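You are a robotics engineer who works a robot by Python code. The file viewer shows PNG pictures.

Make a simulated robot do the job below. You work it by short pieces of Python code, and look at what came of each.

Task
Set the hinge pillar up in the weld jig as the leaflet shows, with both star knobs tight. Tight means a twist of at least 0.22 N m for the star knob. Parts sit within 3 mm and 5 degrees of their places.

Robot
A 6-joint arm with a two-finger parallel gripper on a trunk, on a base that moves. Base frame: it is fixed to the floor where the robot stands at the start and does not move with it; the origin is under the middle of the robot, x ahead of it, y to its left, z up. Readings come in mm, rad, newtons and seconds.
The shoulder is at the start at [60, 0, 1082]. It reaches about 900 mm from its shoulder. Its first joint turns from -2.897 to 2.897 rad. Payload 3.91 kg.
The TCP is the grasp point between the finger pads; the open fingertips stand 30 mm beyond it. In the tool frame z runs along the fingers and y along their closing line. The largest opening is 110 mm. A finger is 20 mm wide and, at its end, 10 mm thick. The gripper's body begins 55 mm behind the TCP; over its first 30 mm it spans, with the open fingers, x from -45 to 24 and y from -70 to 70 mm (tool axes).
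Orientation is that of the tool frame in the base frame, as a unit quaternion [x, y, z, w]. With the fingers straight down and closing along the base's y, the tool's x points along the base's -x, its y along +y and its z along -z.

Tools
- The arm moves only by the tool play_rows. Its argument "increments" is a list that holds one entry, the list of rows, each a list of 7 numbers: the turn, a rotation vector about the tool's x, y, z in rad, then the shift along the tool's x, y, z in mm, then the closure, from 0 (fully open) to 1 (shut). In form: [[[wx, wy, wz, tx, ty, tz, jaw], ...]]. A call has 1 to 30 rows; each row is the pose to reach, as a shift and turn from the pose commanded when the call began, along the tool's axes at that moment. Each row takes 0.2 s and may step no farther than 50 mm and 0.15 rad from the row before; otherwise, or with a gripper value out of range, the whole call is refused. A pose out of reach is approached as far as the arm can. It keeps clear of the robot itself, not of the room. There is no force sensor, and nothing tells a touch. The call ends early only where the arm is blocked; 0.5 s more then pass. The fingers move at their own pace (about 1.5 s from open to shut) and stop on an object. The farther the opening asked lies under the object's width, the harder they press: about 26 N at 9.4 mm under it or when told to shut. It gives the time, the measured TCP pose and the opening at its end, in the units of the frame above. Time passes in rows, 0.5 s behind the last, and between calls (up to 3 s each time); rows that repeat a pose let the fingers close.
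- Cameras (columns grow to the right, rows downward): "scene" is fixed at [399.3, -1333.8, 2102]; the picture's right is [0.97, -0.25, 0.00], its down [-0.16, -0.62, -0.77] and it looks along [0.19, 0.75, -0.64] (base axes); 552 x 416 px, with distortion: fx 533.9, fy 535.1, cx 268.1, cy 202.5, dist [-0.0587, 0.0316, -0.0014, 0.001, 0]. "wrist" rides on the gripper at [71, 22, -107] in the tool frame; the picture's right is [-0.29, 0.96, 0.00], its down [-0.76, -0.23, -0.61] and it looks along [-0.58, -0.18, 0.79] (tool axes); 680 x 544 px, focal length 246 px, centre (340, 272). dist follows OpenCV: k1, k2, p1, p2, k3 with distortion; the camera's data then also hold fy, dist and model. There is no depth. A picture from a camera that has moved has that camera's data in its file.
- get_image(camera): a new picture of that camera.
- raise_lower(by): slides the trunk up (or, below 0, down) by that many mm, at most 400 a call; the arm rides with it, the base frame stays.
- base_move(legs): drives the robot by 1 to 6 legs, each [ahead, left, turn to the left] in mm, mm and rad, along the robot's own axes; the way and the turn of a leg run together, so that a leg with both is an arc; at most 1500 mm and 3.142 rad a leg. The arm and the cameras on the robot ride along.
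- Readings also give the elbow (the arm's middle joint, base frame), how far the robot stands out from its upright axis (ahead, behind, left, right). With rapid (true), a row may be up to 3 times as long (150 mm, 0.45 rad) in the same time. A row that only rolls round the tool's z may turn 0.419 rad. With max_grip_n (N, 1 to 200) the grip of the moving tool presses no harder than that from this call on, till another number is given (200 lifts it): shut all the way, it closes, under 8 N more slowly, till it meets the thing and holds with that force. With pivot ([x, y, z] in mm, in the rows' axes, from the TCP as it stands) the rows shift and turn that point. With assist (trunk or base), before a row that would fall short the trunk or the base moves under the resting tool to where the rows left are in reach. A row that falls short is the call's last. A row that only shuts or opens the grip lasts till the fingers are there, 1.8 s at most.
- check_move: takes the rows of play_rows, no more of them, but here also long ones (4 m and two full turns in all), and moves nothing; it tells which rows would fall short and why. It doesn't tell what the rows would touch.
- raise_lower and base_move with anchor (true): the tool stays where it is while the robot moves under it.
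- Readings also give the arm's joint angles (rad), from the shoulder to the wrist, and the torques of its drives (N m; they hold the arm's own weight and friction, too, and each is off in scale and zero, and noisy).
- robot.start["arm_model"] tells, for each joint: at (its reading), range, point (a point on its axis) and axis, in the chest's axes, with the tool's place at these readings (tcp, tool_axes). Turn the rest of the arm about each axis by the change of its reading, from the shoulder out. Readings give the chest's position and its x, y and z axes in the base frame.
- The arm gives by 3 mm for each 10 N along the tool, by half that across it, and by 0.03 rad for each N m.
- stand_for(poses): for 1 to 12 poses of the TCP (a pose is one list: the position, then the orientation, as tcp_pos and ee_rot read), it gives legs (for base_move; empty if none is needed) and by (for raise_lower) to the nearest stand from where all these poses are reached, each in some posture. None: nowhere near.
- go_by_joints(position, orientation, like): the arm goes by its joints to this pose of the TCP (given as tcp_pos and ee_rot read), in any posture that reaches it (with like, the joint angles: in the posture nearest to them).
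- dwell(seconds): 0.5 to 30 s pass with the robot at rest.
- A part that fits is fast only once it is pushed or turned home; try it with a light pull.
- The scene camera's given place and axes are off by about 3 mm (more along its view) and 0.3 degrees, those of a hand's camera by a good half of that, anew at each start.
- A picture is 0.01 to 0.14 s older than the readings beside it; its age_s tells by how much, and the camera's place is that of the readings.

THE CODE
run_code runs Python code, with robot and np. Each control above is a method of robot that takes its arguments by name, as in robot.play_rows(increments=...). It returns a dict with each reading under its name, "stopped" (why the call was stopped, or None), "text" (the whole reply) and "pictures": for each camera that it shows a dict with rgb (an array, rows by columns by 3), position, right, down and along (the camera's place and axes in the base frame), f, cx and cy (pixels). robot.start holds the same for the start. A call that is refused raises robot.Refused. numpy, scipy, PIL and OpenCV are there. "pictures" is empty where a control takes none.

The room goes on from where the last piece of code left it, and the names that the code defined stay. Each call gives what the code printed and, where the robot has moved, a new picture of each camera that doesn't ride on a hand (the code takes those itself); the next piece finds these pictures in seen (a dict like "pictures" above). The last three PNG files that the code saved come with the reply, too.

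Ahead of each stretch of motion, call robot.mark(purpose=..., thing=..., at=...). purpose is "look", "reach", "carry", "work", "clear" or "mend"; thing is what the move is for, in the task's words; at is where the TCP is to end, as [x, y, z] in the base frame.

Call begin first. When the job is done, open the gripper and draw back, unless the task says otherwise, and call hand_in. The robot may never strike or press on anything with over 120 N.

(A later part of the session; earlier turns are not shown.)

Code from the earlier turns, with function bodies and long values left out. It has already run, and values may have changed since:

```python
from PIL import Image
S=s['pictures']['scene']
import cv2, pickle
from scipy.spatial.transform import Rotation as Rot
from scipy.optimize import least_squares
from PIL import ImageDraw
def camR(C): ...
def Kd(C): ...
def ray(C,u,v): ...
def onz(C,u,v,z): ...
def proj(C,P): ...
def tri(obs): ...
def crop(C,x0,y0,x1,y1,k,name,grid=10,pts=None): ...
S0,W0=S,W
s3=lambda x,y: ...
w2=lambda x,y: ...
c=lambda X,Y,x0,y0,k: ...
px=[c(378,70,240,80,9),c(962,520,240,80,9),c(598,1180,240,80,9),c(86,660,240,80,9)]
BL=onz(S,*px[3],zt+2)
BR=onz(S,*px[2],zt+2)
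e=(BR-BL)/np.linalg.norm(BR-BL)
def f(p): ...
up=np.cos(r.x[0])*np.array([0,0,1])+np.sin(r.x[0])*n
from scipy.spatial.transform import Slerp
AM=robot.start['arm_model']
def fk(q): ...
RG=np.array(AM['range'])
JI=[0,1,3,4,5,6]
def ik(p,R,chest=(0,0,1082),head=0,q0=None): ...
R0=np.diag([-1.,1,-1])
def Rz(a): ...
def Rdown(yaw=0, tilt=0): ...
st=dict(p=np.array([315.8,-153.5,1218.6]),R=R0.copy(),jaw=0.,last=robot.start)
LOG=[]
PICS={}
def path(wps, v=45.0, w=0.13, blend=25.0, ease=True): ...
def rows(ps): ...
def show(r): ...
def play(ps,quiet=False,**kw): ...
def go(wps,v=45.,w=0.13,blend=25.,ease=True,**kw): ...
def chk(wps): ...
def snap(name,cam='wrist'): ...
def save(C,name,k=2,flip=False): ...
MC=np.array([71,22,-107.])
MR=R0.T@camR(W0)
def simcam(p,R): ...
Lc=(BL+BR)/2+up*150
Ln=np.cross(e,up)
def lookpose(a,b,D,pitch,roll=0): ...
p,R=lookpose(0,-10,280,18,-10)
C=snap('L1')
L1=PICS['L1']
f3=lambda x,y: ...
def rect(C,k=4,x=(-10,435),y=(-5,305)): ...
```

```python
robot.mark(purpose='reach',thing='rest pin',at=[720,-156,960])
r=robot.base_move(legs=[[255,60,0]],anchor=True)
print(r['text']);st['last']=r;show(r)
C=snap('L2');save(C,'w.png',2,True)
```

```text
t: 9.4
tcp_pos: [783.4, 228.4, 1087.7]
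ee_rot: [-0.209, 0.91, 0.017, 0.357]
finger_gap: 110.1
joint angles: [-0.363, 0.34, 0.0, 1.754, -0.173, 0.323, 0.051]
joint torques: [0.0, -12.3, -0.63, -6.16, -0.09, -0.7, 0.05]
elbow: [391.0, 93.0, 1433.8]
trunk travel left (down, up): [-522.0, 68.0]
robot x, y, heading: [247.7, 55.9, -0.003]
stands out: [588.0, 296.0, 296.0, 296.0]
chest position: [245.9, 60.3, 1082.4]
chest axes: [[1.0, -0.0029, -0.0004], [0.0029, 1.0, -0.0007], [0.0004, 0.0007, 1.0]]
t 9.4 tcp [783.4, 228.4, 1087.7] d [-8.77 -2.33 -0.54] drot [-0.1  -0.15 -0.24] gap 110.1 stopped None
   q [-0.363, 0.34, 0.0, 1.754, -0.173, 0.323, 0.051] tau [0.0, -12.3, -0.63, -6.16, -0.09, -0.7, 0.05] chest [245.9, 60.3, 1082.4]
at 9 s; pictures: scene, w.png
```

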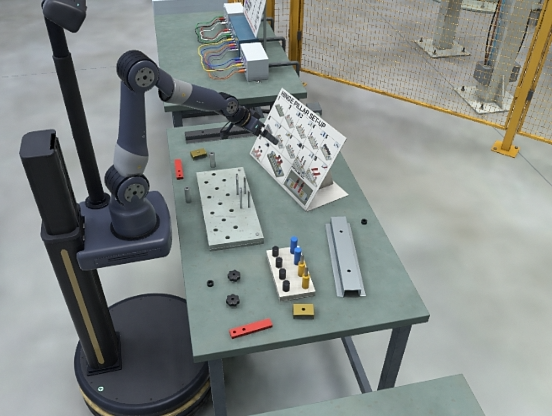

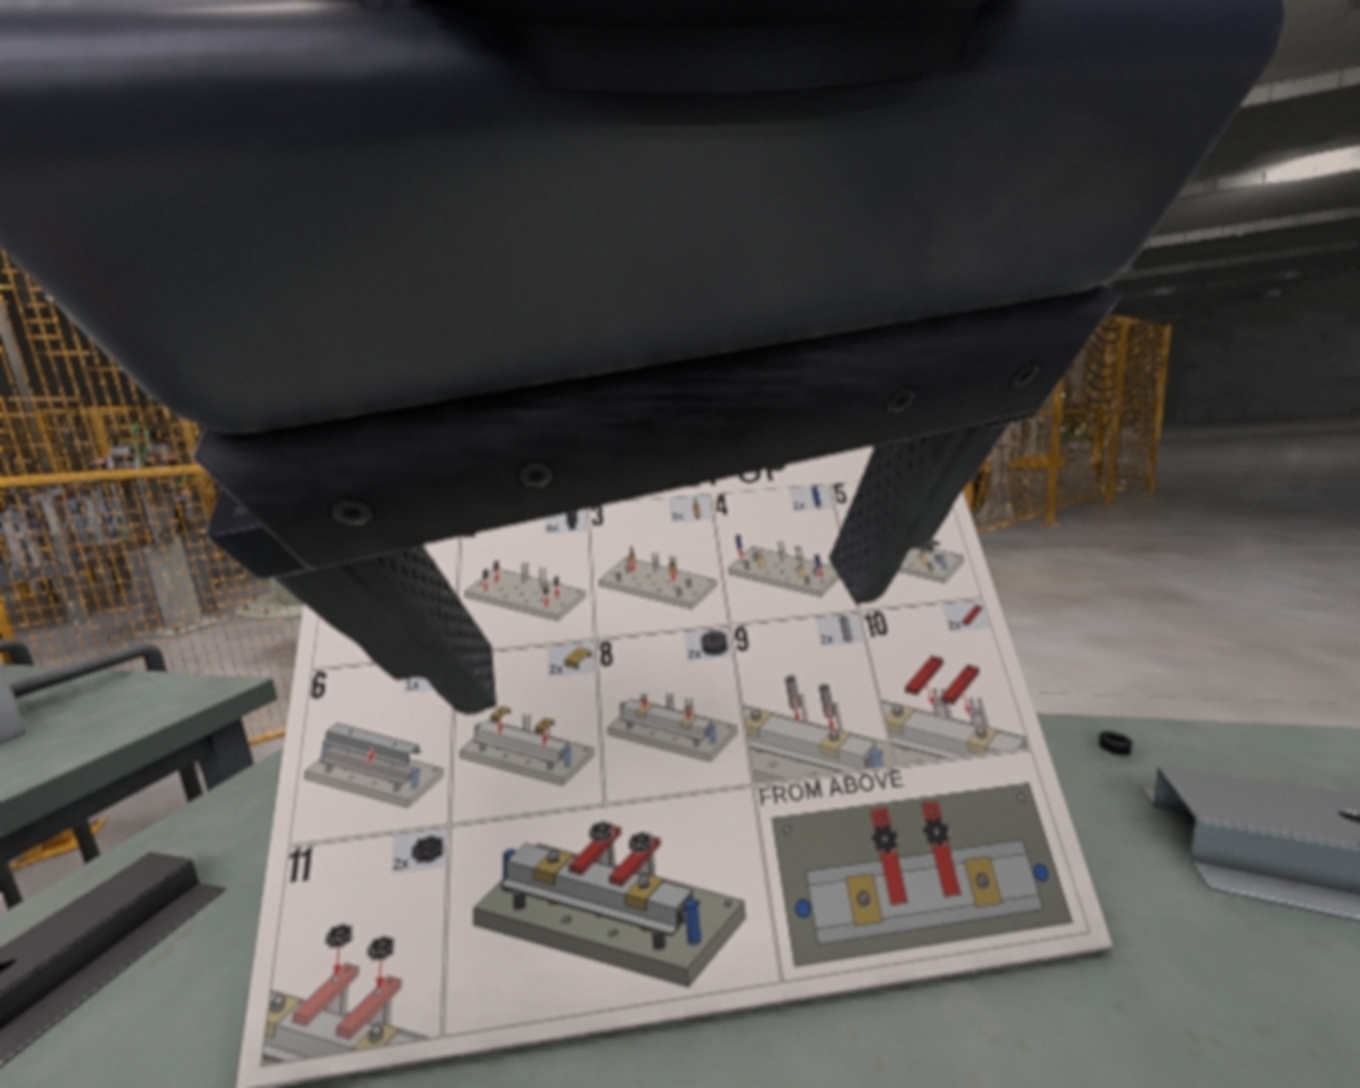

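```python
st['p']=np.array([783.3,228.6,1088.2]);st['R']=Rz(-0.17)@st['R']
CH=np.array([246.5,59,1082])
p,R=lookpose(95,35,215,14,-10);C=simcam(p,R)
print(p,proj(C,[BL+330*e+290*up,BL+410*e+290*up,BL+410*e+170*up,BL+330*e+170*up]).round().tolist(),ik(p,R,CH,q0=st['last']['joint angles']))
print([ (p+R@np.array([x,y,30])-Lc)@Ln for x in(-10,10) for y in (-65,65)])
robot.mark(purpose='look',thing='leaflet step 5',at=p.tolist())
go([(p,R)])
C=snap('L3');Image.fromarray(rect(C,5,(100,435),(70,305))).save('a.png')
```

```text
[ 895.95  161.74 1103.3 ] [[336.0, 284.0], [257.0, 292.0], [220.0, 161.0], [318.0, 148.0]] (array([-0.14,  0.53,  0.  ,  1.46,  0.28,  0.37, -0.54]), 1.2006964566063814e-13)
[np.float64(59.11670549013237), np.float64(64.57791401025187), np.float64(63.88163665833158), np.float64(69.34284517845109)]
t 11.4 tcp [897.7, 159.7, 1104.2] d [ 1.75 -2.04  0.9 ] drot [-0.1  -0.1   0.12] gap 110.1 stopped None
   q [-0.133, 0.531, 0.0, 1.459, 0.305, 0.372, -0.567] tau [0.42, -16.65, -0.66, -6.4, 0.17, -0.76, 0.0] chest [246.2, 60.1, 1082.4]
at 11 s; pictures: scene, a.png
```

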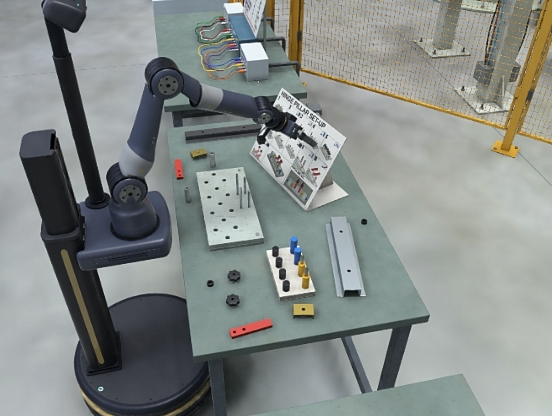

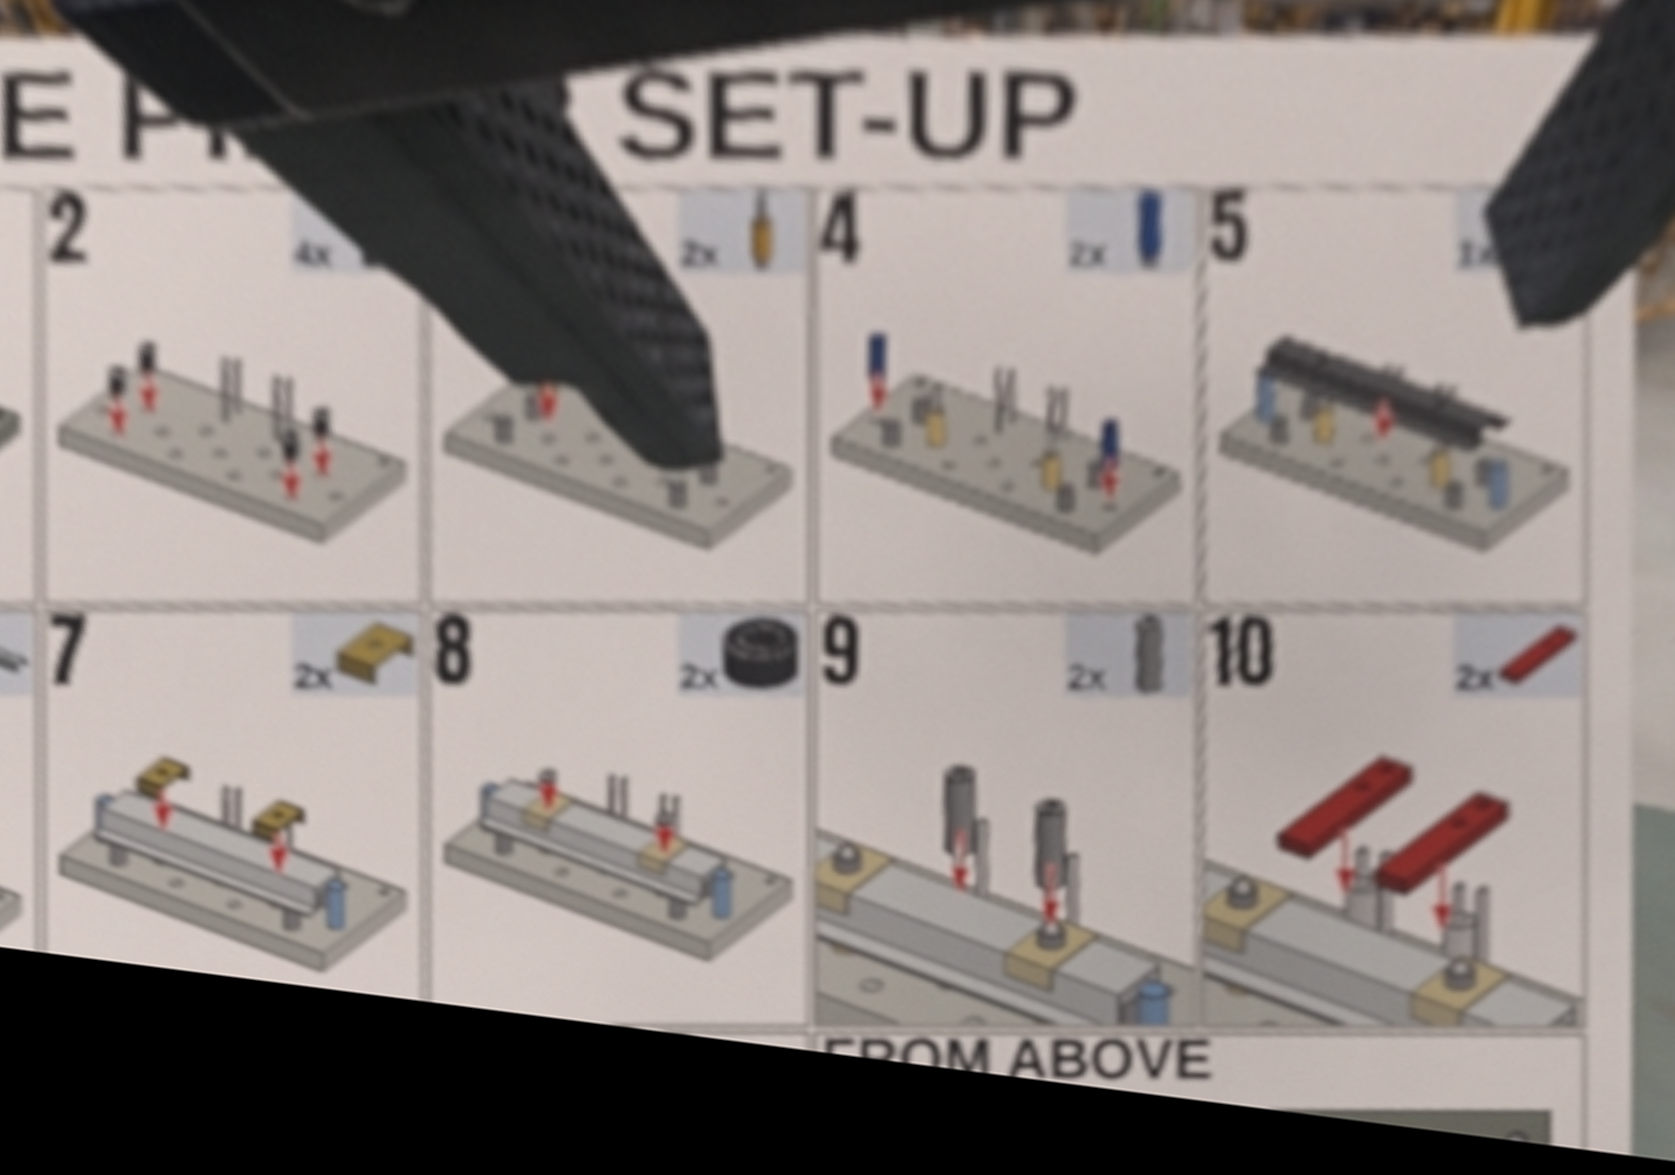

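```python
c7=lambda X,Y:c(X,Y,195,205,7)
for n,p,z in [('b1',c7(564,302),905),('b2',c7(588,380),905),('b3',c7(613,458),905),('b4',c7(639,541),905),('b4 foot',c7(637,593),877),('bl1',c7(694,237),935),('bl2',c7(720,313),935),('rack',c7(497,320),877),('rack',c7(590,643),877),('rack',c7(845,601),877)]: print(n,onz(S0,*p,z))
tgt=np.array([722,-153,1010.])
robot.mark(purpose='reach',thing='rest pin',at=[722,-153,915])
go([((790,60,1085),Rdown(0,25),0.3),(tgt,Rdown(-6),0.6)],blend=60)
C=snap('r1');save(C,'w.png',2)
```

```text
b1 [ 722.67 -154.73  905.  ]
b2 [ 720.33 -205.27  905.  ]
b3 [ 718.52 -253.74  905.  ]
b4 [ 716.41 -303.03  905.  ]
b4 foot [ 714.9  -307.45  877.  ]
bl1 [ 782.46 -158.32  935.  ]
bl2 [ 779.83 -208.11  935.  ]
rack [ 697.01 -130.97  877.  ]
rack [ 687.96 -329.41  877.  ]
rack [ 800.32 -333.99  877.  ]
t 14.9 tcp [721.4, -153.6, 1009.8] d [-0.6 -0.6 -0.2] drot [ 0.22 -0.24 -0.07] gap 44.0 stopped None
   q [0.473, 0.606, 0.0, 1.45, 0.007, 1.082, -0.374] tau [0.68, -16.15, -0.67, -5.92, 0.02, -0.12, -0.03] chest [248.3, 59.3, 1081.3]
at 15 s; pictures: scene, w.png
```

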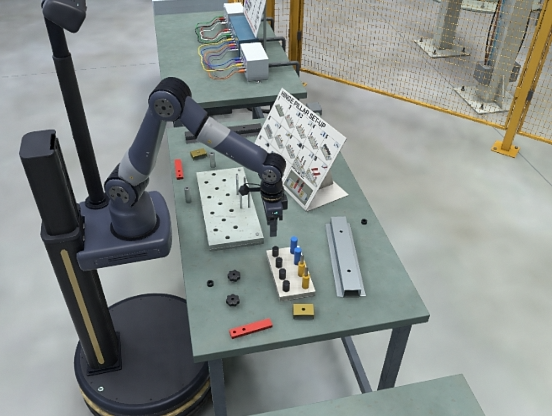

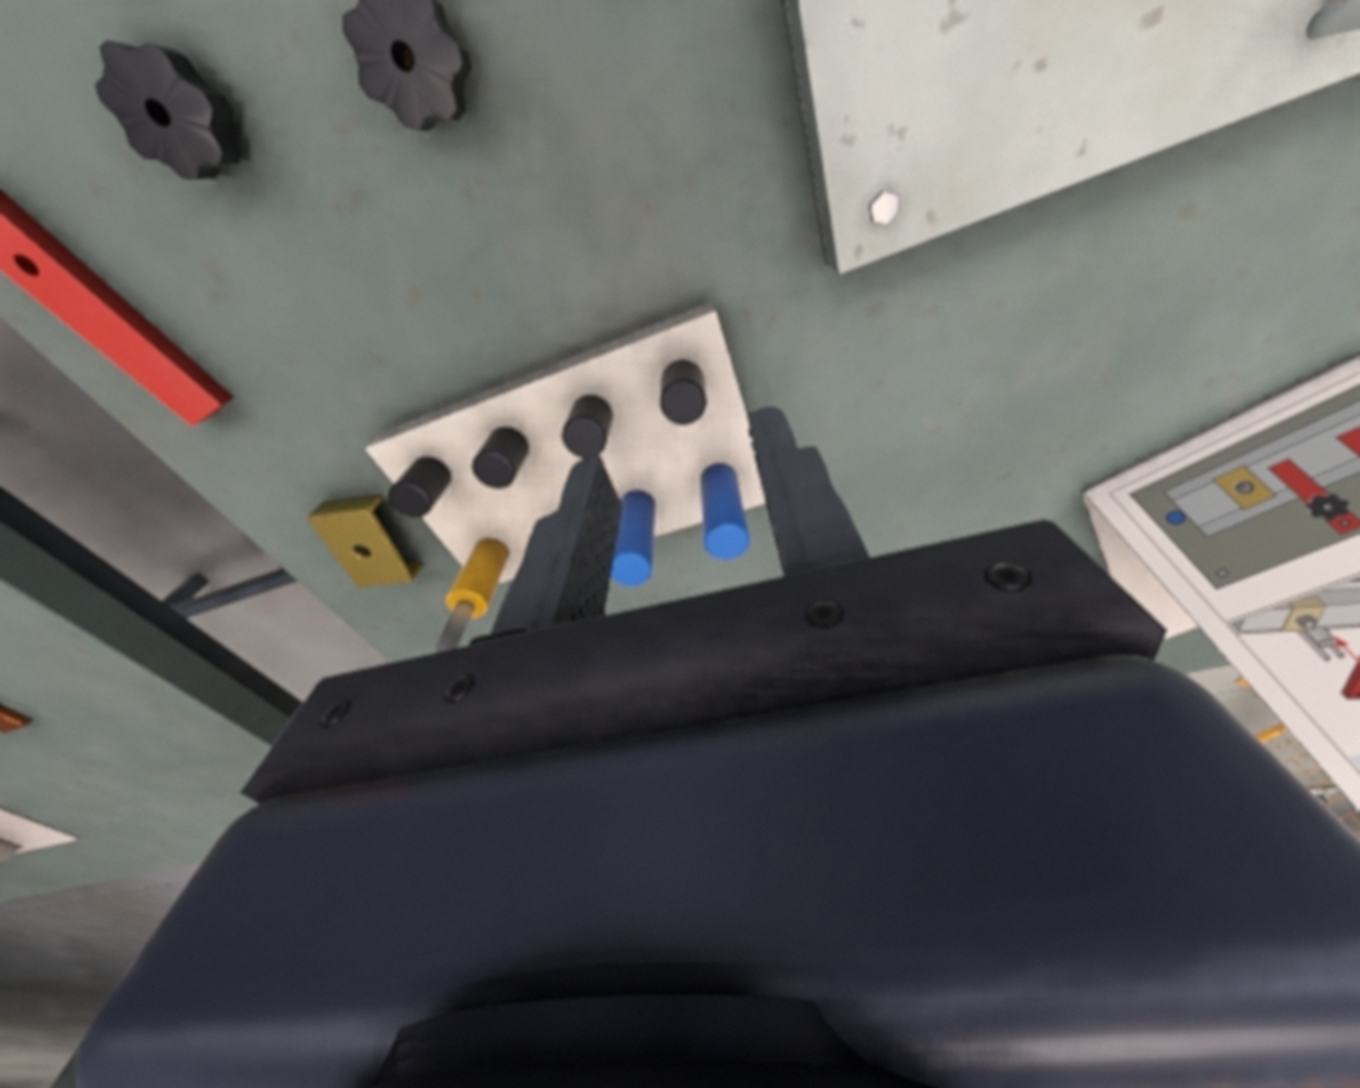

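```python
C=PICS['r1']
for n,a,b in [('b1',c7(564,302),w2(683,402)),('b2',c7(588,380),w2(584,437)),('b3',c7(613,458),w2(493,469)),('b4',c7(639,541),w2(409,499)),('bl1',c7(694,237),w2(726,541)),('bl2',c7(720,313),w2(631,568)),('rack',c7(497,320),w2(716,310)),('rack',c7(590,643),w2(366,448)),('plate',c7(482,229),w2(841,273)),('bolt',c7(436,204),w2(884,208)),('knob1',c7(272,485),w2(402,56)),('knob2',c7(262,657),w2(157,112)),('y2',c7(759,730),w2(362,551)),('red',c7(342,870),w2(26,265))]:
    print(n,tri([(S0,*a),(C,*b)]))
crop(C,170,140,410,320,6,'a.png')
for k in ['w0','L1','L3','r1']:
    C=PICS[k];p,R,_=C['cmd'];print(k,R.T@(C['position']-p),np.degrees(Rot.from_matrix((R@MR).T@camR(C)).as_rotvec()), Rot.from_quat(C['rd']['ee_rot']).as_matrix().T@(C['position']-C['rd']['tcp_pos']))
```

```text
b1 (array([ 725.95, -155.37,  907.19]), [1.18, 4.46])
b2 (array([ 724.15, -204.1 ,  905.17]), [1.2, 4.23])
b3 (array([ 721.95, -252.77,  905.09]), [1.09, 3.65])
b4 (array([ 719.75, -302.  ,  904.85]), [1.07, 3.37])
bl1 (array([ 784.12, -158.7 ,  937.45]), [0.8, 2.79])
bl2 (array([ 782.58, -206.38,  935.37]), [0.93, 3.01])
rack (array([ 702.38, -129.24,  876.25]), [1.55, 6.14])
rack (array([ 693.7 , -326.18,  873.89]), [1.63, 5.06])
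plate (array([707.91, -76.29, 884.69]), [1.4, 6.09])
bolt (array([691.11, -56.22, 886.18]), [1.6, 8.03])
knob1 (array([ 580.86, -202.42,  869.44]), [1.68, 11.07])
knob2 (array([ 556.89, -298.36,  869.34]), [1.71, 10.82])
y2 (array([ 749.63, -385.5 ,  869.88]), [1.28, 3.11])
red (array([ 566.76, -409.17,  862.06]), [1.57, 7.53])
w0 [  70.6   21.3 -107.8] [0. 0. 0.] [  71.36   20.74 -109.  ]
L1 [  72.21   21.91 -106.17] [-0.04  0.19  0.03] [  71.47   22.53 -107.  ]
L3 [  70.34   18.84 -105.67] [-0.07  0.19 -0.06] [  71.13   21.7  -105.93]
r1 [  71.22   20.37 -107.  ] [-0.1   0.35  0.34] [  70.31   21.39 -107.38]
at 15 s; pictures: a.png
```

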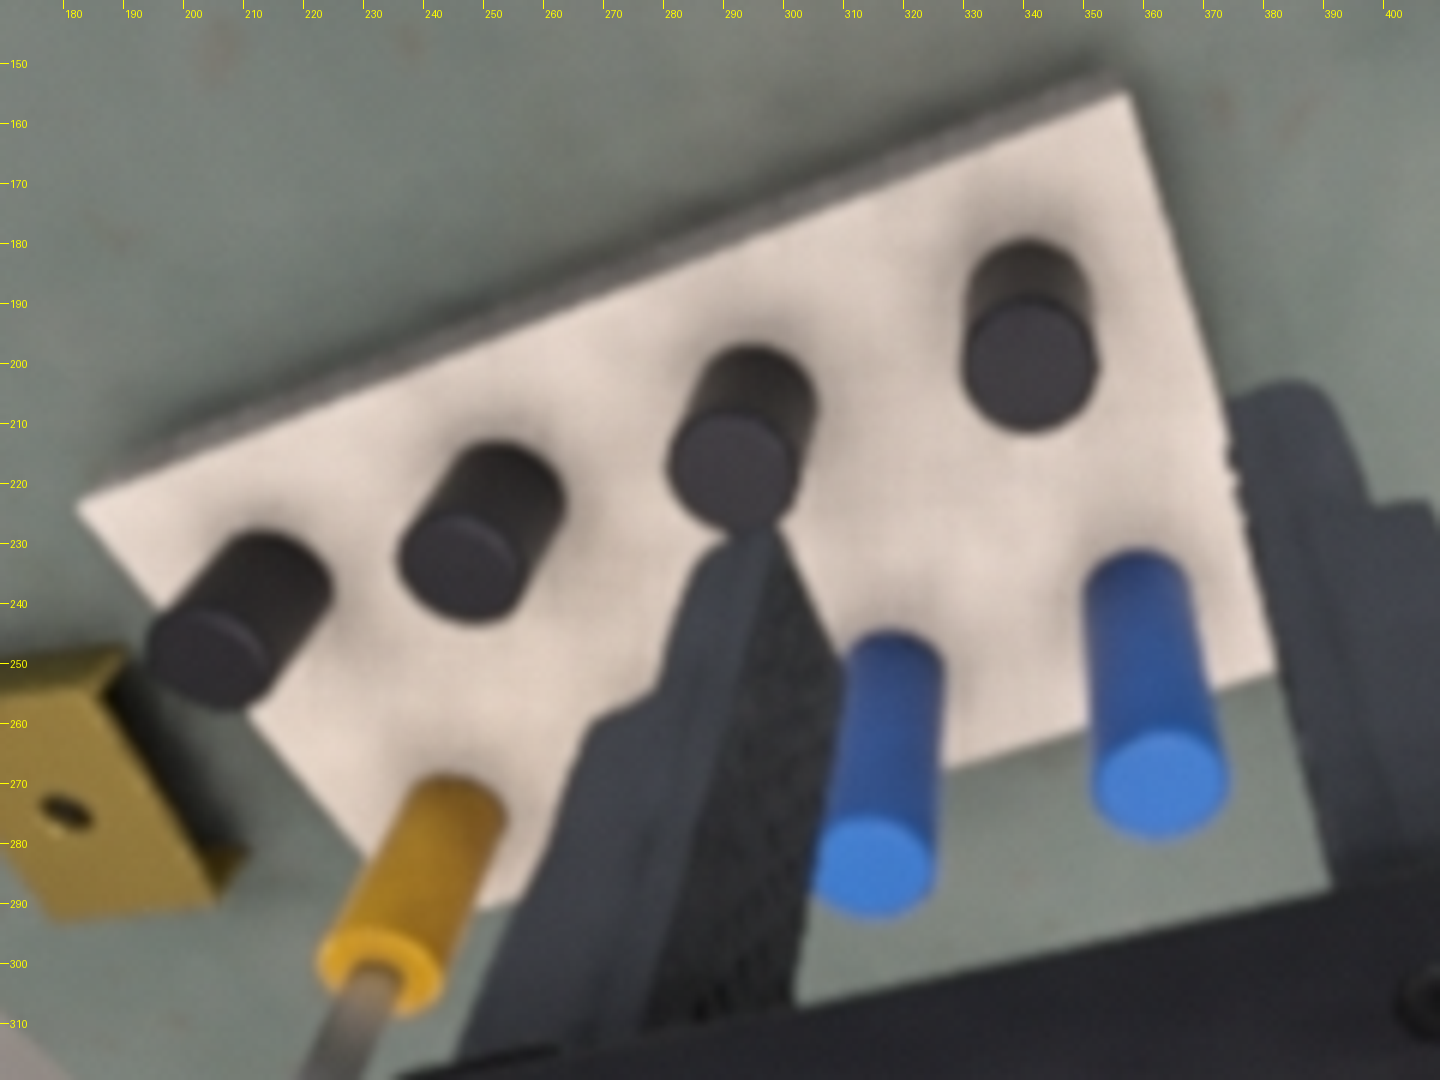

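```python
C=PICS['r1'];print(onz(C,340.8,200.3,906))
MRn=np.array([[-0.29,0.96,0],[-0.76,-0.23,-0.61],[-0.58,-0.18,0.79]]).T
Ms=[Rot.from_quat(PICS[k]['rd']['ee_rot']).as_matrix().T@camR(PICS[k]) for k in ['w0','L1','L2','L3','r1']]
MR=Rot.from_matrix(np.array(Ms)).mean().as_matrix();print(np.round(MR.T,4).tolist())
def cc(C):
    D=dict(C);D.update(simcam(*C['cmd'][:2]));return D
print(onz(cc(C),340.8,200.3,906))
b=(onz(C,340.8,200.3,906)+onz(cc(C),340.8,200.3,906))/2
go([((b[0],b[1],950),Rdown(-6),0.63)],v=30)
C=snap('r2');save(C,'w.png',2);crop(C,170,140,410,320,6,'a.png')
```

```text
[ 729.84 -155.62  906.  ]
[[-0.291, 0.9567, 0.0002], [-0.7598, -0.231, -0.6077], [-0.5814, -0.177, 0.7942]]
[ 729.26 -154.92  906.  ]
t 16.0 tcp [729.9, -155.4, 951.8] d [ 0.35 -0.13  1.8 ] drot [ 0.23 -0.01  0.04] gap 40.6 stopped None
   q [0.471, 0.723, 0.0, 1.466, 0.007, 0.955, -0.372] tau [-0.21, -18.34, -0.64, -4.68, -0.03, -0.12, 0.07] chest [248.4, 59.3, 1081.3]
at 16 s; pictures: scene, w.png, a.png
```

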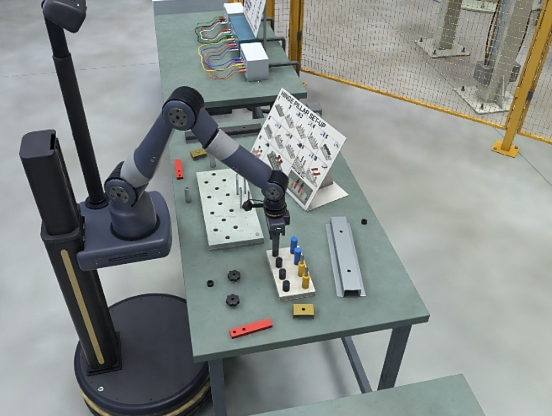

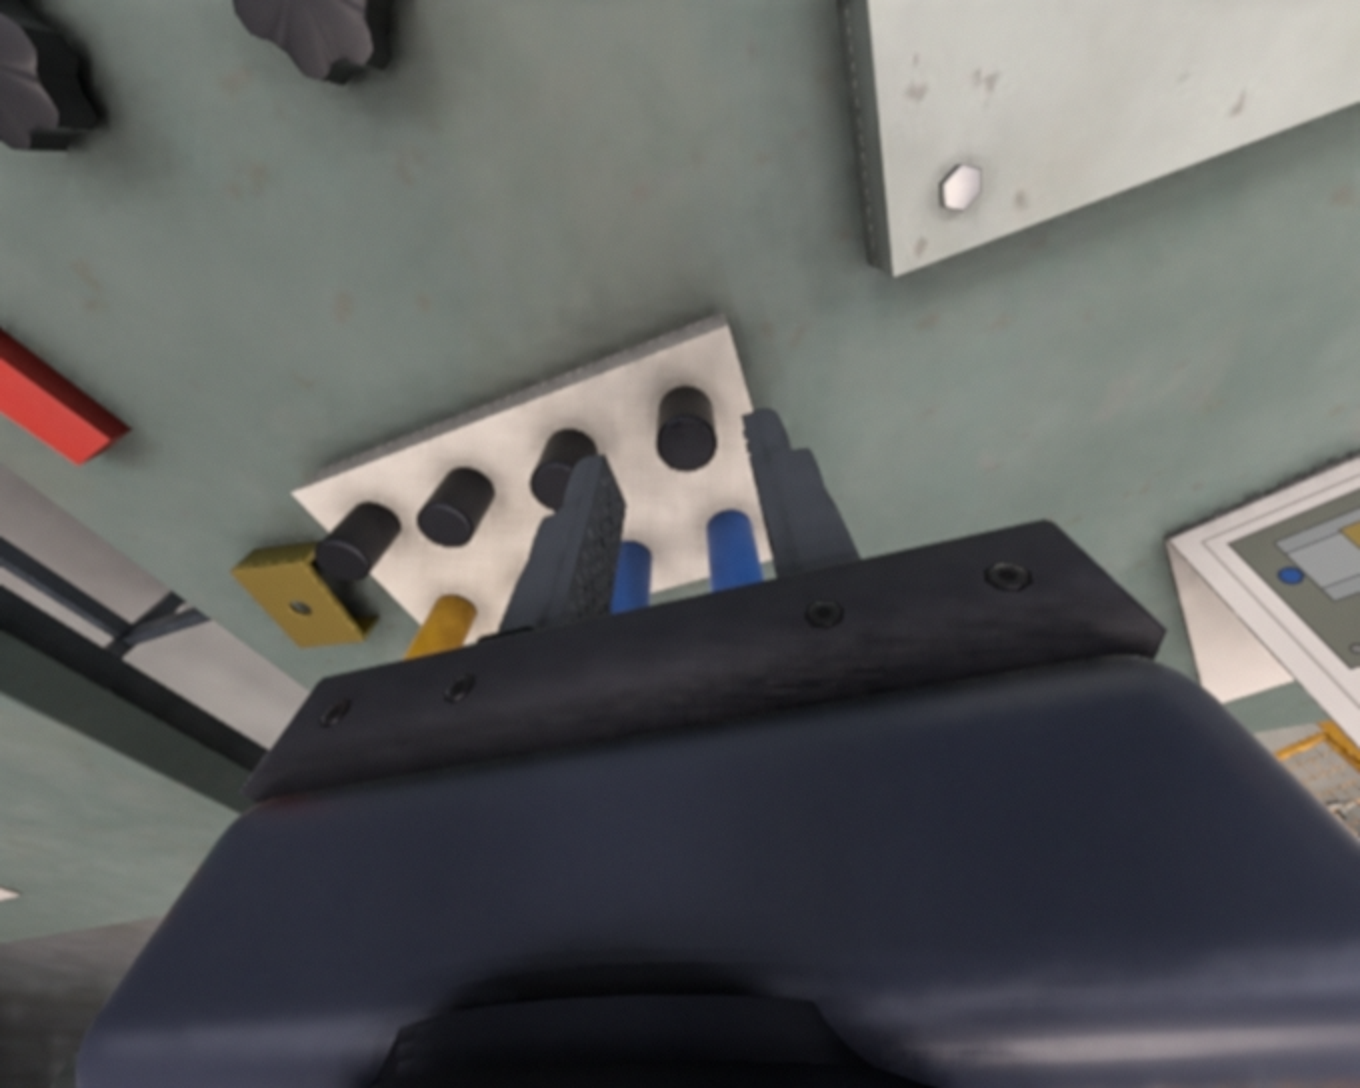

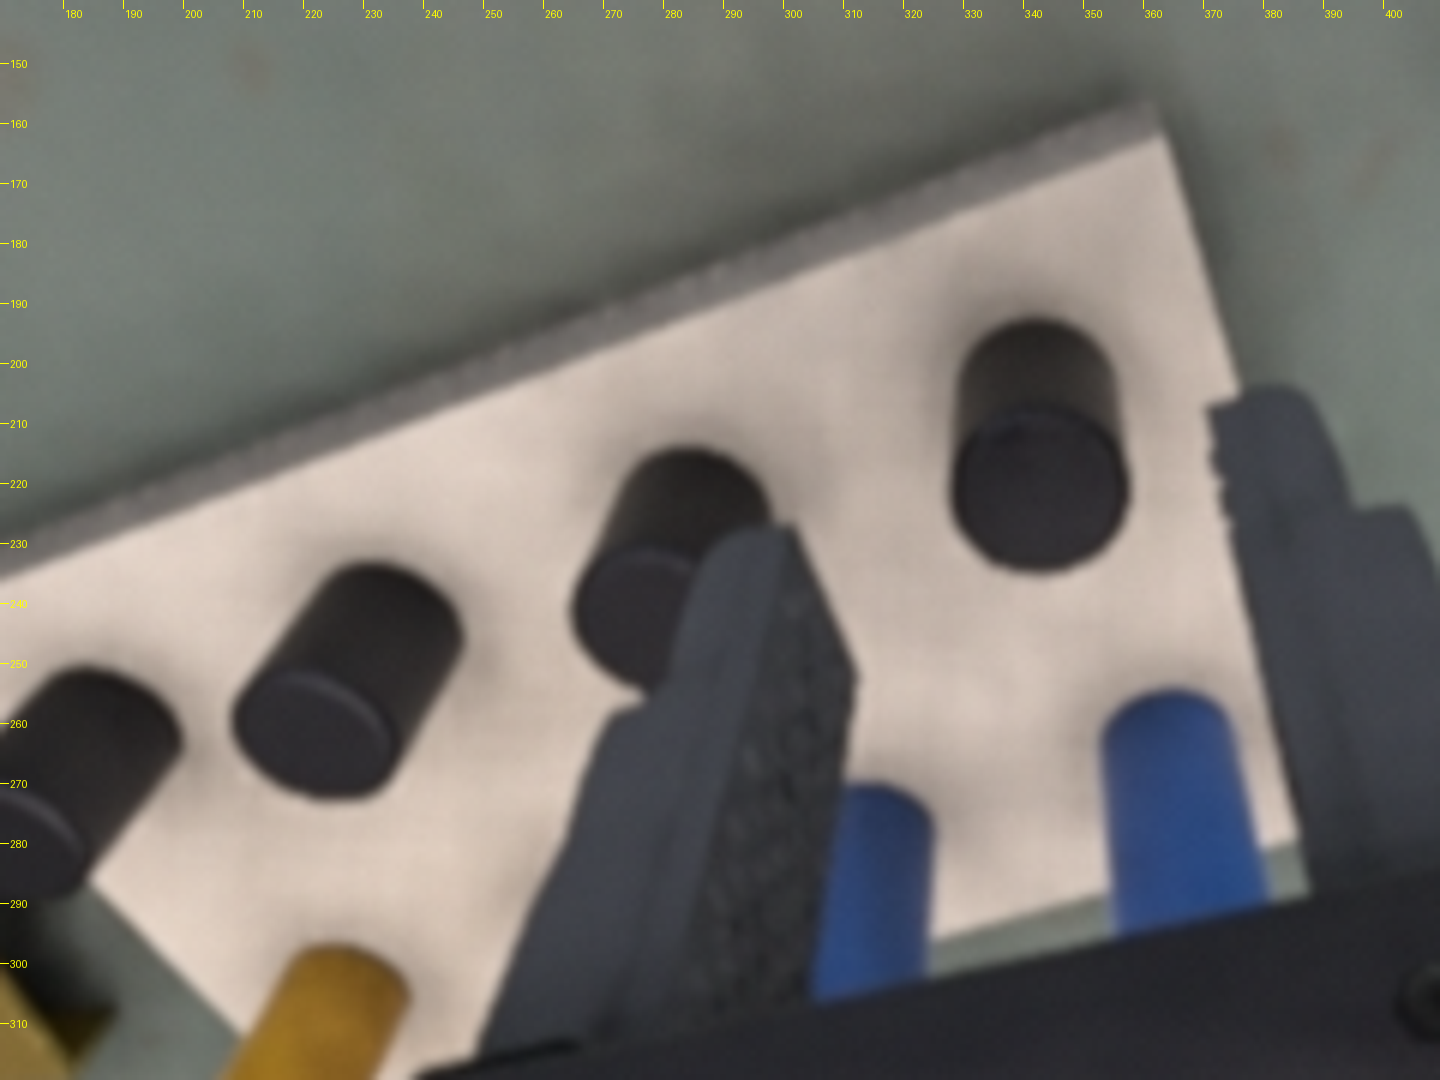

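```python
A,B=PICS['r1'],PICS['r2']
c6=lambda X,Y:c(X,Y,170,140,6)
prs=[('rackc1',c6(1129,91),c6(1165,133)),('rackc2',c6(76,506),w2(291,493)),('plate',w2(841,273),w2(894,276)),('bolt',w2(884,208),w2(960,187)),('b1',c6(1030,366),c6(1041,491)),('b3',c6(458,569),c6(314,736)),('y2',w2(362,551),w2(300,607)),('red',w2(196,424),w2(80,463)),('leaf',w2(1085,495),w2(1167,540))]
for n,a,b in prs: print(n,tri([(A,*a),(B,*b)]),tri([(cc(A),*a),(cc(B),*b)]))
TC=simcam(np.zeros(3),np.eye(3))
g=40.6/2
pts=proj(TC,[(x,y,z) for z in (30,0) for x in (-10,10) for y in (-g,g,-g-10,g+10)]);print(pts)
crop(B,240,180,420,320,8,'a.png',pts=pts)
```

```text
rackc1 (array([ 702.24, -128.71,  898.86]), [0.42, 0.57]) (array([ 702.78, -127.98,  893.26]), [0.73, 0.97])
rackc2 (array([ 700.27, -333.01,  867.65]), [0.63, 0.78]) (array([ 700.46, -337.08,  863.01]), [0.37, 0.46])
plate (array([712.22, -76.38, 886.53]), [0.05, 0.06]) (array([711.31, -75.86, 886.53]), [0.25, 0.34])
bolt (array([695.77, -57.57, 890.43]), [0.03, 0.04]) (array([694.92, -57.15, 890.49]), [0.1, 0.14])
b1 (array([ 731.48, -155.04,  902.98]), [0.92, 1.2]) (array([ 733.42, -155.24,  896.04]), [1.04, 1.35])
b3 (array([ 729.5 , -259.42,  895.15]), [0.8, 1.01]) (array([ 730.64, -262.01,  890.25]), [0.64, 0.81])
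y2 (array([ 756.25, -392.1 ,  864.53]), [0.36, 0.43]) (array([ 757.34, -396.55,  860.72]), [0.14, 0.16])
red (array([ 653.93, -411.05,  862.42]), [0.51, 0.66]) (array([ 653.04, -416.57,  858.45]), [0.1, 0.13])
leaf (array([905.86,  48.47, 851.65]), [0.68, 0.84]) (array([905.69,  49.47, 849.01]), [0.64, 0.79])
[[314.58 254.01]
 [374.62 238.41]
 [300.6  257.65]
 [390.26 234.34]
 [303.2  227.99]
 [367.49 209.84]
 [288.29 232.2 ]
 [384.32 205.09]
 [310.23 283.09]
 [380.84 266.26]
 [293.95 286.97]
 [399.42 261.83]
 [296.33 254.86]
 [372.91 234.73]
 [278.77 259.48]
 [393.19 229.4 ]]
at 16 s; pictures: a.png
```

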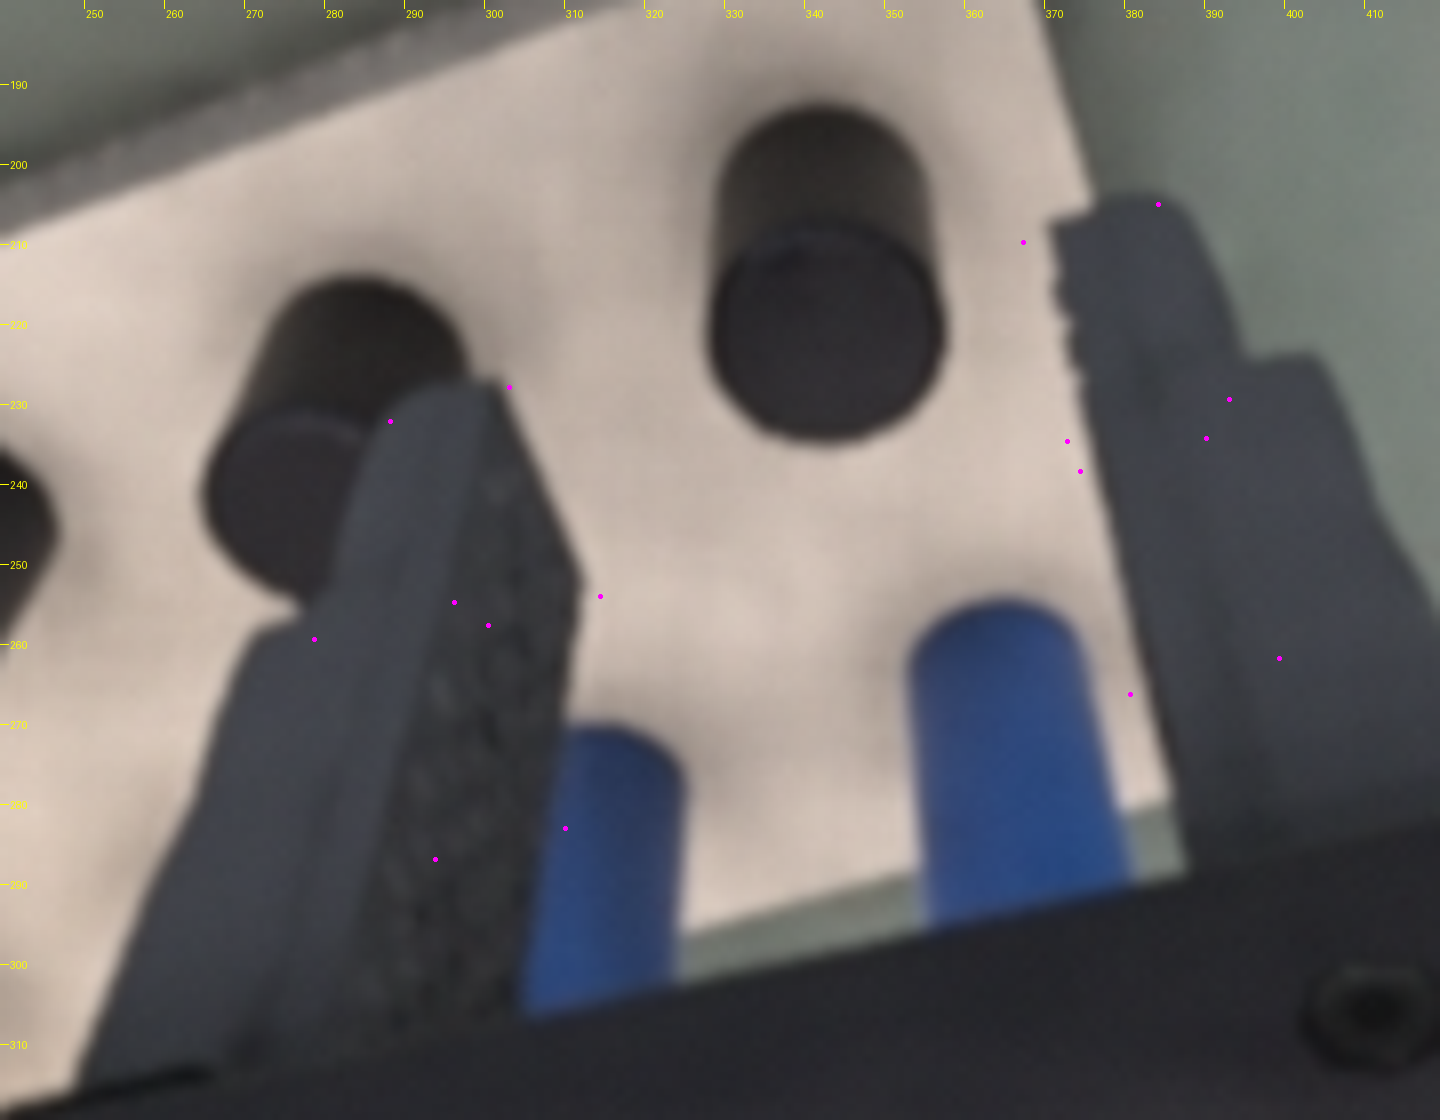

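```python
from scipy.ndimage import map_coordinates, gaussian_filter
def pj(C,P):
    q=(np.atleast_2d(P)-C['position'])@np.array([C['right'],C['down'],C['along']]).T
    return np.c_[q[:,0]/q[:,2]*C['f']+C['cx'],q[:,1]/q[:,2]*C['f']+C['cy']]
def gmask(C,gap=None):
    m=np.zeros((544,680),np.uint8)
    cv2.fillPoly(m,[np.array([(160,335),(232,316),(525,256),(556,252),(579,274),(586,320),(680,410),(680,544),(30,544),(40,500),(118,392)],np.int32)],1)
    g=(C['rd']['finger_gap'] if gap is None else gap)/2+0.5
    for s in(-1,1):
        for box in ([(x,s*(g+y),z) for x in(-11,11) for (y,z) in((0,30.5),(11,30.5),(0,-50),(16,-50),(13,5))],[(x,s*(g+y),z) for x in(-11,11) for (y,z) in((0,9),(19,9),(0,-50),(27,-50))]):
            cv2.fillConvexPoly(m,cv2.convexHull(pj(TC,np.array(box)).round().astype(np.int32)),1)
    return cv2.dilate(m,np.ones((3,3),np.uint8))
def find_edges(C,uv,nn,hw,mask=None):
    if 'sm' not in C: C['sm']=np.stack([gaussian_filter(C['rgb'][...,k].astype(float),0.6) for k in range(3)],-1)
    s=np.arange(-hw-.5,hw+.51,.25);X=uv[:,None,:]+s[None,:,None]*nn[:,None,:]
    pr=np.stack([map_coordinates(C['sm'][...,k],[X[...,1],X[...,0]],order=1,mode='nearest') for k in range(3)],-1)
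    g=np.linalg.norm(pr[:,4:]-pr[:,:-4],axis=-1);ss=s[2:-2]
    g=gaussian_filter(g,(0,1.5),mode='nearest')
    i=np.argmax(g*np.exp(-.5*(ss/(hw*1.2))**2),1);k=np.arange(len(uv))
    for _ in range(4):
        i=np.clip(i,1,len(ss)-2);i=i+(g[k,i+1]>g[k,i])*1-((g[k,i-1]>g[k,i])&(g[k,i+1]<=g[k,i]))*1
    ok=(i>0)&(i<len(ss)-1);i=np.clip(i,1,len(ss)-2)
    a,b,c_=g[k,i-1],g[k,i],g[k,i+1];d=ss[i]+.25*np.clip(.5*(a-c_)/(a-2*b+c_-1e-9),-1,1)
    E=uv+d[:,None]*nn
    ok&=(E[:,0]>2)&(E[:,0]<677)&(E[:,1]>2)&(E[:,1]<541)
    if mask is not None: ok&=mask[np.clip(E[:,1].round().astype(int),0,543),np.clip(E[:,0].round().astype(int),0,679)]==0
    return E,ok*np.clip((b-3)/15,0,1)
def circ(cen,r,a0=0,a1=360,n=24,R=np.eye(3)):
    a=np.radians(np.linspace(a0,a1,n,endpoint=False)+(a1-a0)/n/2)
    return np.array(cen)+r*np.c_[np.cos(a),np.sin(a),0*a]@R.T,np.c_[-np.sin(a),np.cos(a),0*a]@R.T
def seg(a,b,n=10,m=0.08):
    a=np.array(a,float);b=np.array(b,float);t=np.linspace(m,1-m,n)[:,None];return a+(b-a)*t,np.tile((b-a)/np.linalg.norm(b-a),(n,1))
def cyl(C,x,y,z0,z1,r,top='full',bot=True,sides=True):
    o=C['position'];d=np.hypot(o[0]-x,o[1]-y);ph=np.degrees(np.arctan2(o[1]-y,o[0]-x));h=np.degrees(np.arccos(min(r/d,1)));L=[]
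    if top=='full':L.append(circ((x,y,z1),r))
    elif top=='far':L.append(circ((x,y,z1),r,ph+h,ph+360-h,14))
    elif top=='near':L.append(circ((x,y,z1),r,ph-h,ph+h,14))
    if bot:L.append(circ((x,y,z0),r,ph-h,ph+h,14))
    if sides:
        for s in(-1,1):
            a=np.radians(ph+s*h);L.append(seg((x+r*np.cos(a),y+r*np.sin(a),z0),(x+r*np.cos(a),y+r*np.sin(a),z1),6))
    return L
def efit(model,x0,prior=None,hws=(5,3,2,1.5),draw=None,k=5,masks=None,verbose=True):
    # model(x)-> list of (cam, [(P,T),...])
    x=np.array(x0,float)
    def ev(x):
        return [(C,np.vstack([a for a,_ in L]),np.vstack([b for _,b in L])) for C,L in model(x)]
    for hw in hws:
        D=[]
        for j,(C,P,T) in enumerate(ev(x)):
            uv=pj(C,P);t=pj(C,P+.1*T)-uv;t/=np.linalg.norm(t,axis=1)[:,None]+1e-12;nn=np.c_[-t[:,1],t[:,0]]
            E,wt=find_edges(C,uv,nn,hw,gmask(C) if masks is None else masks[j]);D.append((E,nn,wt))
        def res(x,pr=True):
            r=[((pj(C,P)-E)*nn).sum(1)*wt for (C,P,T),(E,nn,wt) in zip(ev(x),D)]
            if prior is not None and pr:r.append(np.atleast_1d(prior(x)))
            return np.concatenate(r)
        sol=least_squares(res,x,loss='soft_l1' if hw>2 else 'cauchy',f_scale=.4,x_scale='jac');x=sol.x
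    wt=np.concatenate([d[2] for d in D]);rr=res(x,False)[wt>.3]/wt[wt>.3]
    if verbose:print('fit',x,'n',len(rr),'/',len(wt),'med|r| %.2f'%np.median(abs(rr)),'out',(abs(rr)>1).sum())
    if draw:
        ims=[]
        for (C,P,T),(E,nn,wt) in zip(ev(x),D):
            uv=pj(C,P);lo=np.clip(uv.min(0)-12,0,[670,534]).astype(int);hi=np.clip(uv.max(0)+12,10,[680,544]).astype(int)
            kk=int(max(1,min(k,1400//(hi[0]-lo[0]))))
            im=Image.fromarray(C['rgb']).crop((*lo,*hi));im=im.resize((im.width*kk,im.height*kk),Image.BICUBIC);d=ImageDraw.Draw(im)
            for p_,e_,w_ in zip((uv-lo+.5)*kk,(E-lo+.5)*kk,wt):
                if w_>.05:d.ellipse([*(e_-1.5),*(e_+1.5)],fill=(0,255,0))
                d.ellipse([*(p_-1),*(p_+1)],fill=(255,0,255))
            ims.append(im)
        if sum(i.width for i in ims)<1600:
            o=Image.new('RGB',(sum(i.width for i in ims),max(i.height for i in ims)));X=0
            for i in ims:o.paste(i,(X,0));X+=i.width
        else:
            o=Image.new('RGB',(max(i.width for i in ims),sum(i.height for i in ims)));X=0
            for i in ims:o.paste(i,(0,X));X+=i.height
        o.save(draw)
    return x
def camd(C,d):
    # camera shifted by d[:3] (base axes) and turned by d[3:6] (deg, base axes)
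    if 'sm' not in C: C['sm']=np.stack([gaussian_filter(C['rgb'][...,k].astype(float),0.6) for k in range(3)],-1)
    D=dict(C);Q=Rot.from_rotvec(np.radians(d[3:6])).as_matrix()@np.array([C['right'],C['down'],C['along']]).T
    D.update(position=C['position']+d[:3],right=Q[:,0],down=Q[:,1],along=Q[:,2]);return D
cA,cB=cc(A),cc(B)
for n,pp in [('b1',(340.8,200.3)),('b2',w2(584,437)),('b3',w2(493,469)),('b4',w2(409,499))]: print(onz(cA,*pp,901),onz(cB,343,221.3,901))
print([onz(cA,*c6(*p),872) for p in [(1129,91),(76,506),(1276,668)]],[onz(cB,*p,872) for p in [c6(1165,133),w2(291,493)]])
def rack(x,C):
    cx,cy,yaw,zt,h,r,pit,L,Wd,ox,oy=x[:11];Q=Rz(yaw);o=np.array([cx,cy,0]);Ls=[]
    for i in range(4):
        p=o+Q@[0,-i*pit,0];Ls+=cyl(C,p[0],p[1],zt,zt+h,r,top='far')
    cs=[o+Q@[ox+a,oy+b,zt] for a,b in[(0,0),(0,-L),(Wd,-L),(Wd,0)]]
    Ls+=[seg(cs[0],cs[1],30,.03),seg(cs[0],cs[3],14),seg(cs[1],cs[1]+.25*(cs[2]-cs[1]),6)]
    return Ls
def mod(x):
    a=camd(cA,x[11:17]);b=camd(cB,x[17:23]);return [(a,rack(x,a)),(b,rack(x,b))]
sg=np.array([.7,.7,.7,.15,.15,.15]*2)
x=efit(mod,[731.5,-155,-2,872,29,10,51,203,110,-25,25]+[0]*12,lambda x:np.r_[x[11:]/sg*.3,(x[8]-110)*.1],hws=(7,5,3,2,1.5),draw='a.png')
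```

```text
[ 731.05 -155.66  901.  ] [ 731.44 -153.44  901.  ]
[ 729.1  -205.23  901.  ] [ 731.44 -153.44  901.  ]
[ 726.51 -255.21  901.  ] [ 731.44 -153.44  901.  ]
[ 724.13 -305.67  901.  ] [ 731.44 -153.44  901.  ]
[array([ 707.68, -128.96,  872.  ]), array([ 698.45, -329.53,  872.  ]), array([ 816.79, -138.86,  872.  ])] [array([ 707.93, -127.64,  872.  ]), array([ 698.99, -327.31,  872.  ])]
fit [ 733.19 -154.44   -2.76  869.4    28.8    10.56   50.54  202.43  110.    -25.59   25.49    0.14    0.7    -0.01    0.22   -0.1     0.02   -0.14
   -0.7     0.01    0.19   -0.09   -0.02] n 372 / 420 med|r| 0.08 out 1
at 16 s; pictures: a.png
```

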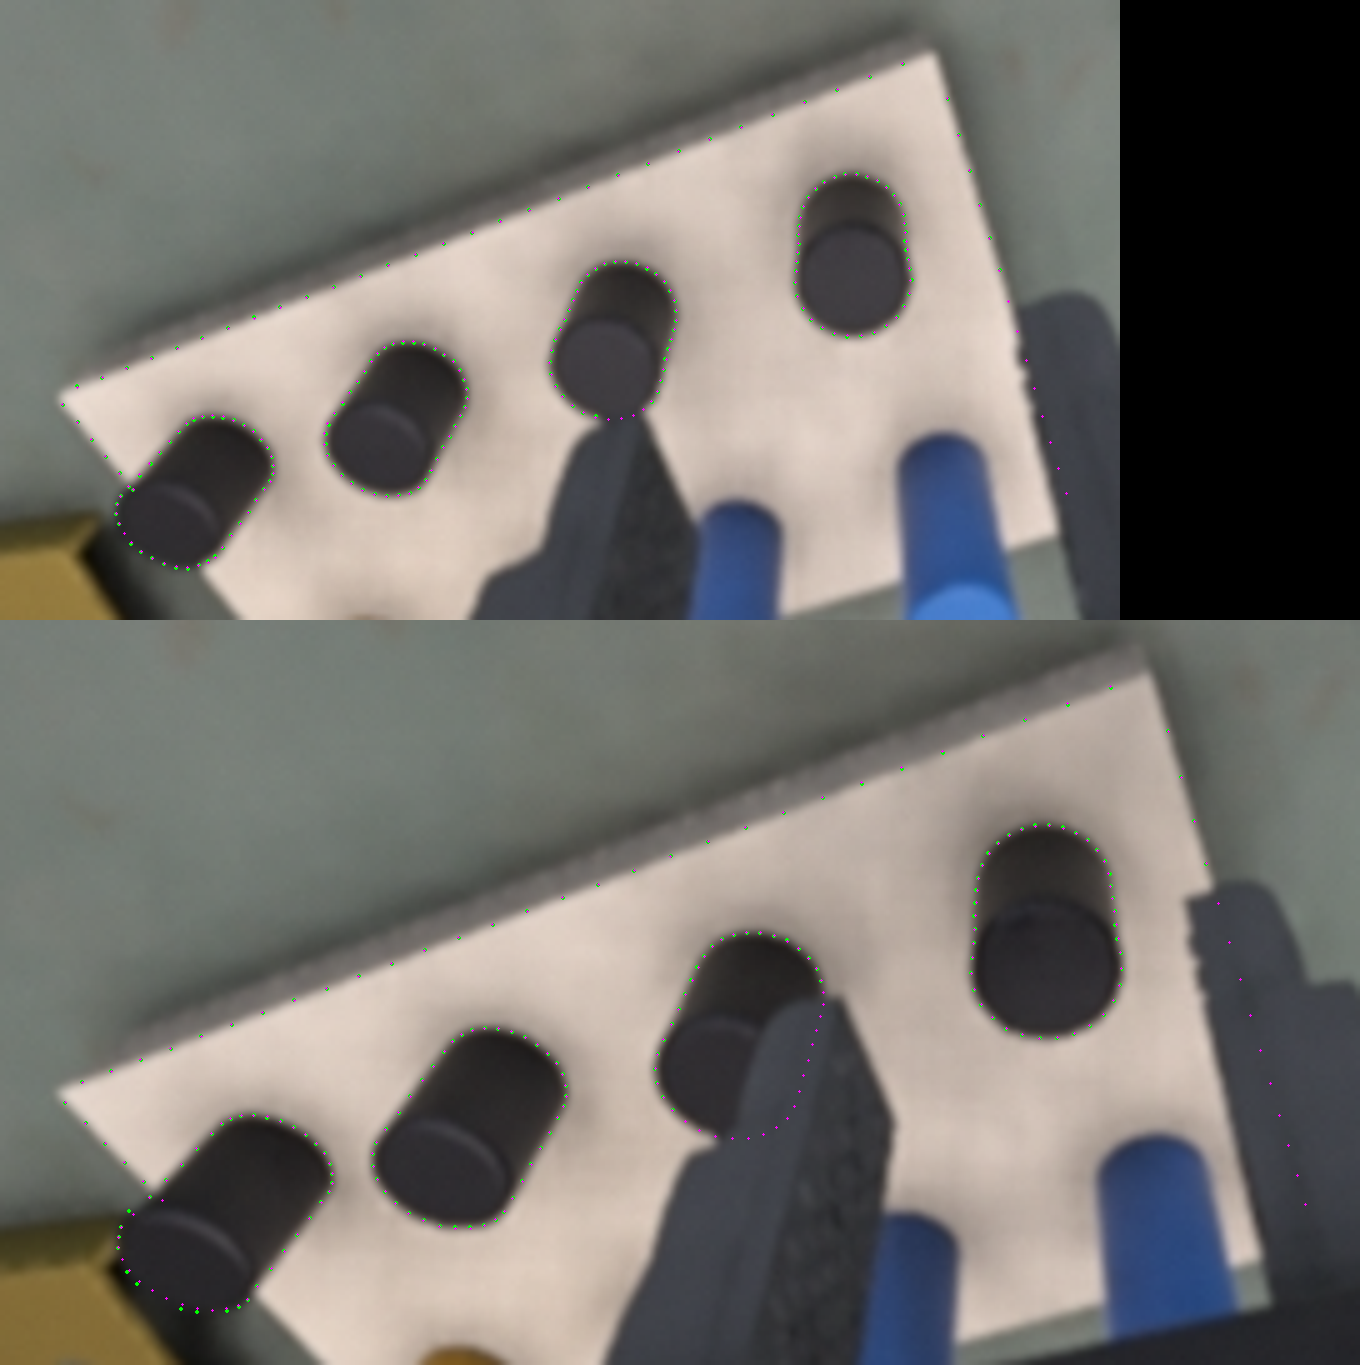

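```python
B2=snap('r2b');cB2=cc(B2)
for CC in (cB,cB2):
    def mod(x):
        a=camd(CC,np.r_[0,0,0,x[11:14]]);return [(a,rack(x,a))]
    x=efit(mod,[733,-154,-2.7,871,28.5,10.4,50,200,110,-25,25,0.2,-0.1,0],lambda x:np.r_[(x[6]-50)*10,(x[8]-110)*.1,x[13]*10])
print(B2['position']-B['position'],B2['age_s'])
# fingers: fit inner faces in the tool frame
def fing(x,C):
    y0,g,x0,zt=x[:4]
    return [seg((x0+10,y0+g,zt),(x0+10,y0+g,zt),1)] 
crop(B2,280,190,400,310,10,'a.png')
```

```text
fit [ 733.03 -153.21   -2.77  871.33   28.49   10.49   50.    200.18  110.    -25.26   25.19    0.27   -0.23    0.  ] n 176 / 210 med|r| 0.07 out 1
fit [ 733.   -153.27   -2.76  871.42   28.45   10.48   50.    200.15  110.    -25.27   25.16    0.25   -0.22    0.  ] n 175 / 210 med|r| 0.07 out 1
[0. 0. 0.] 0.127
at 16 s; pictures: a.png
```

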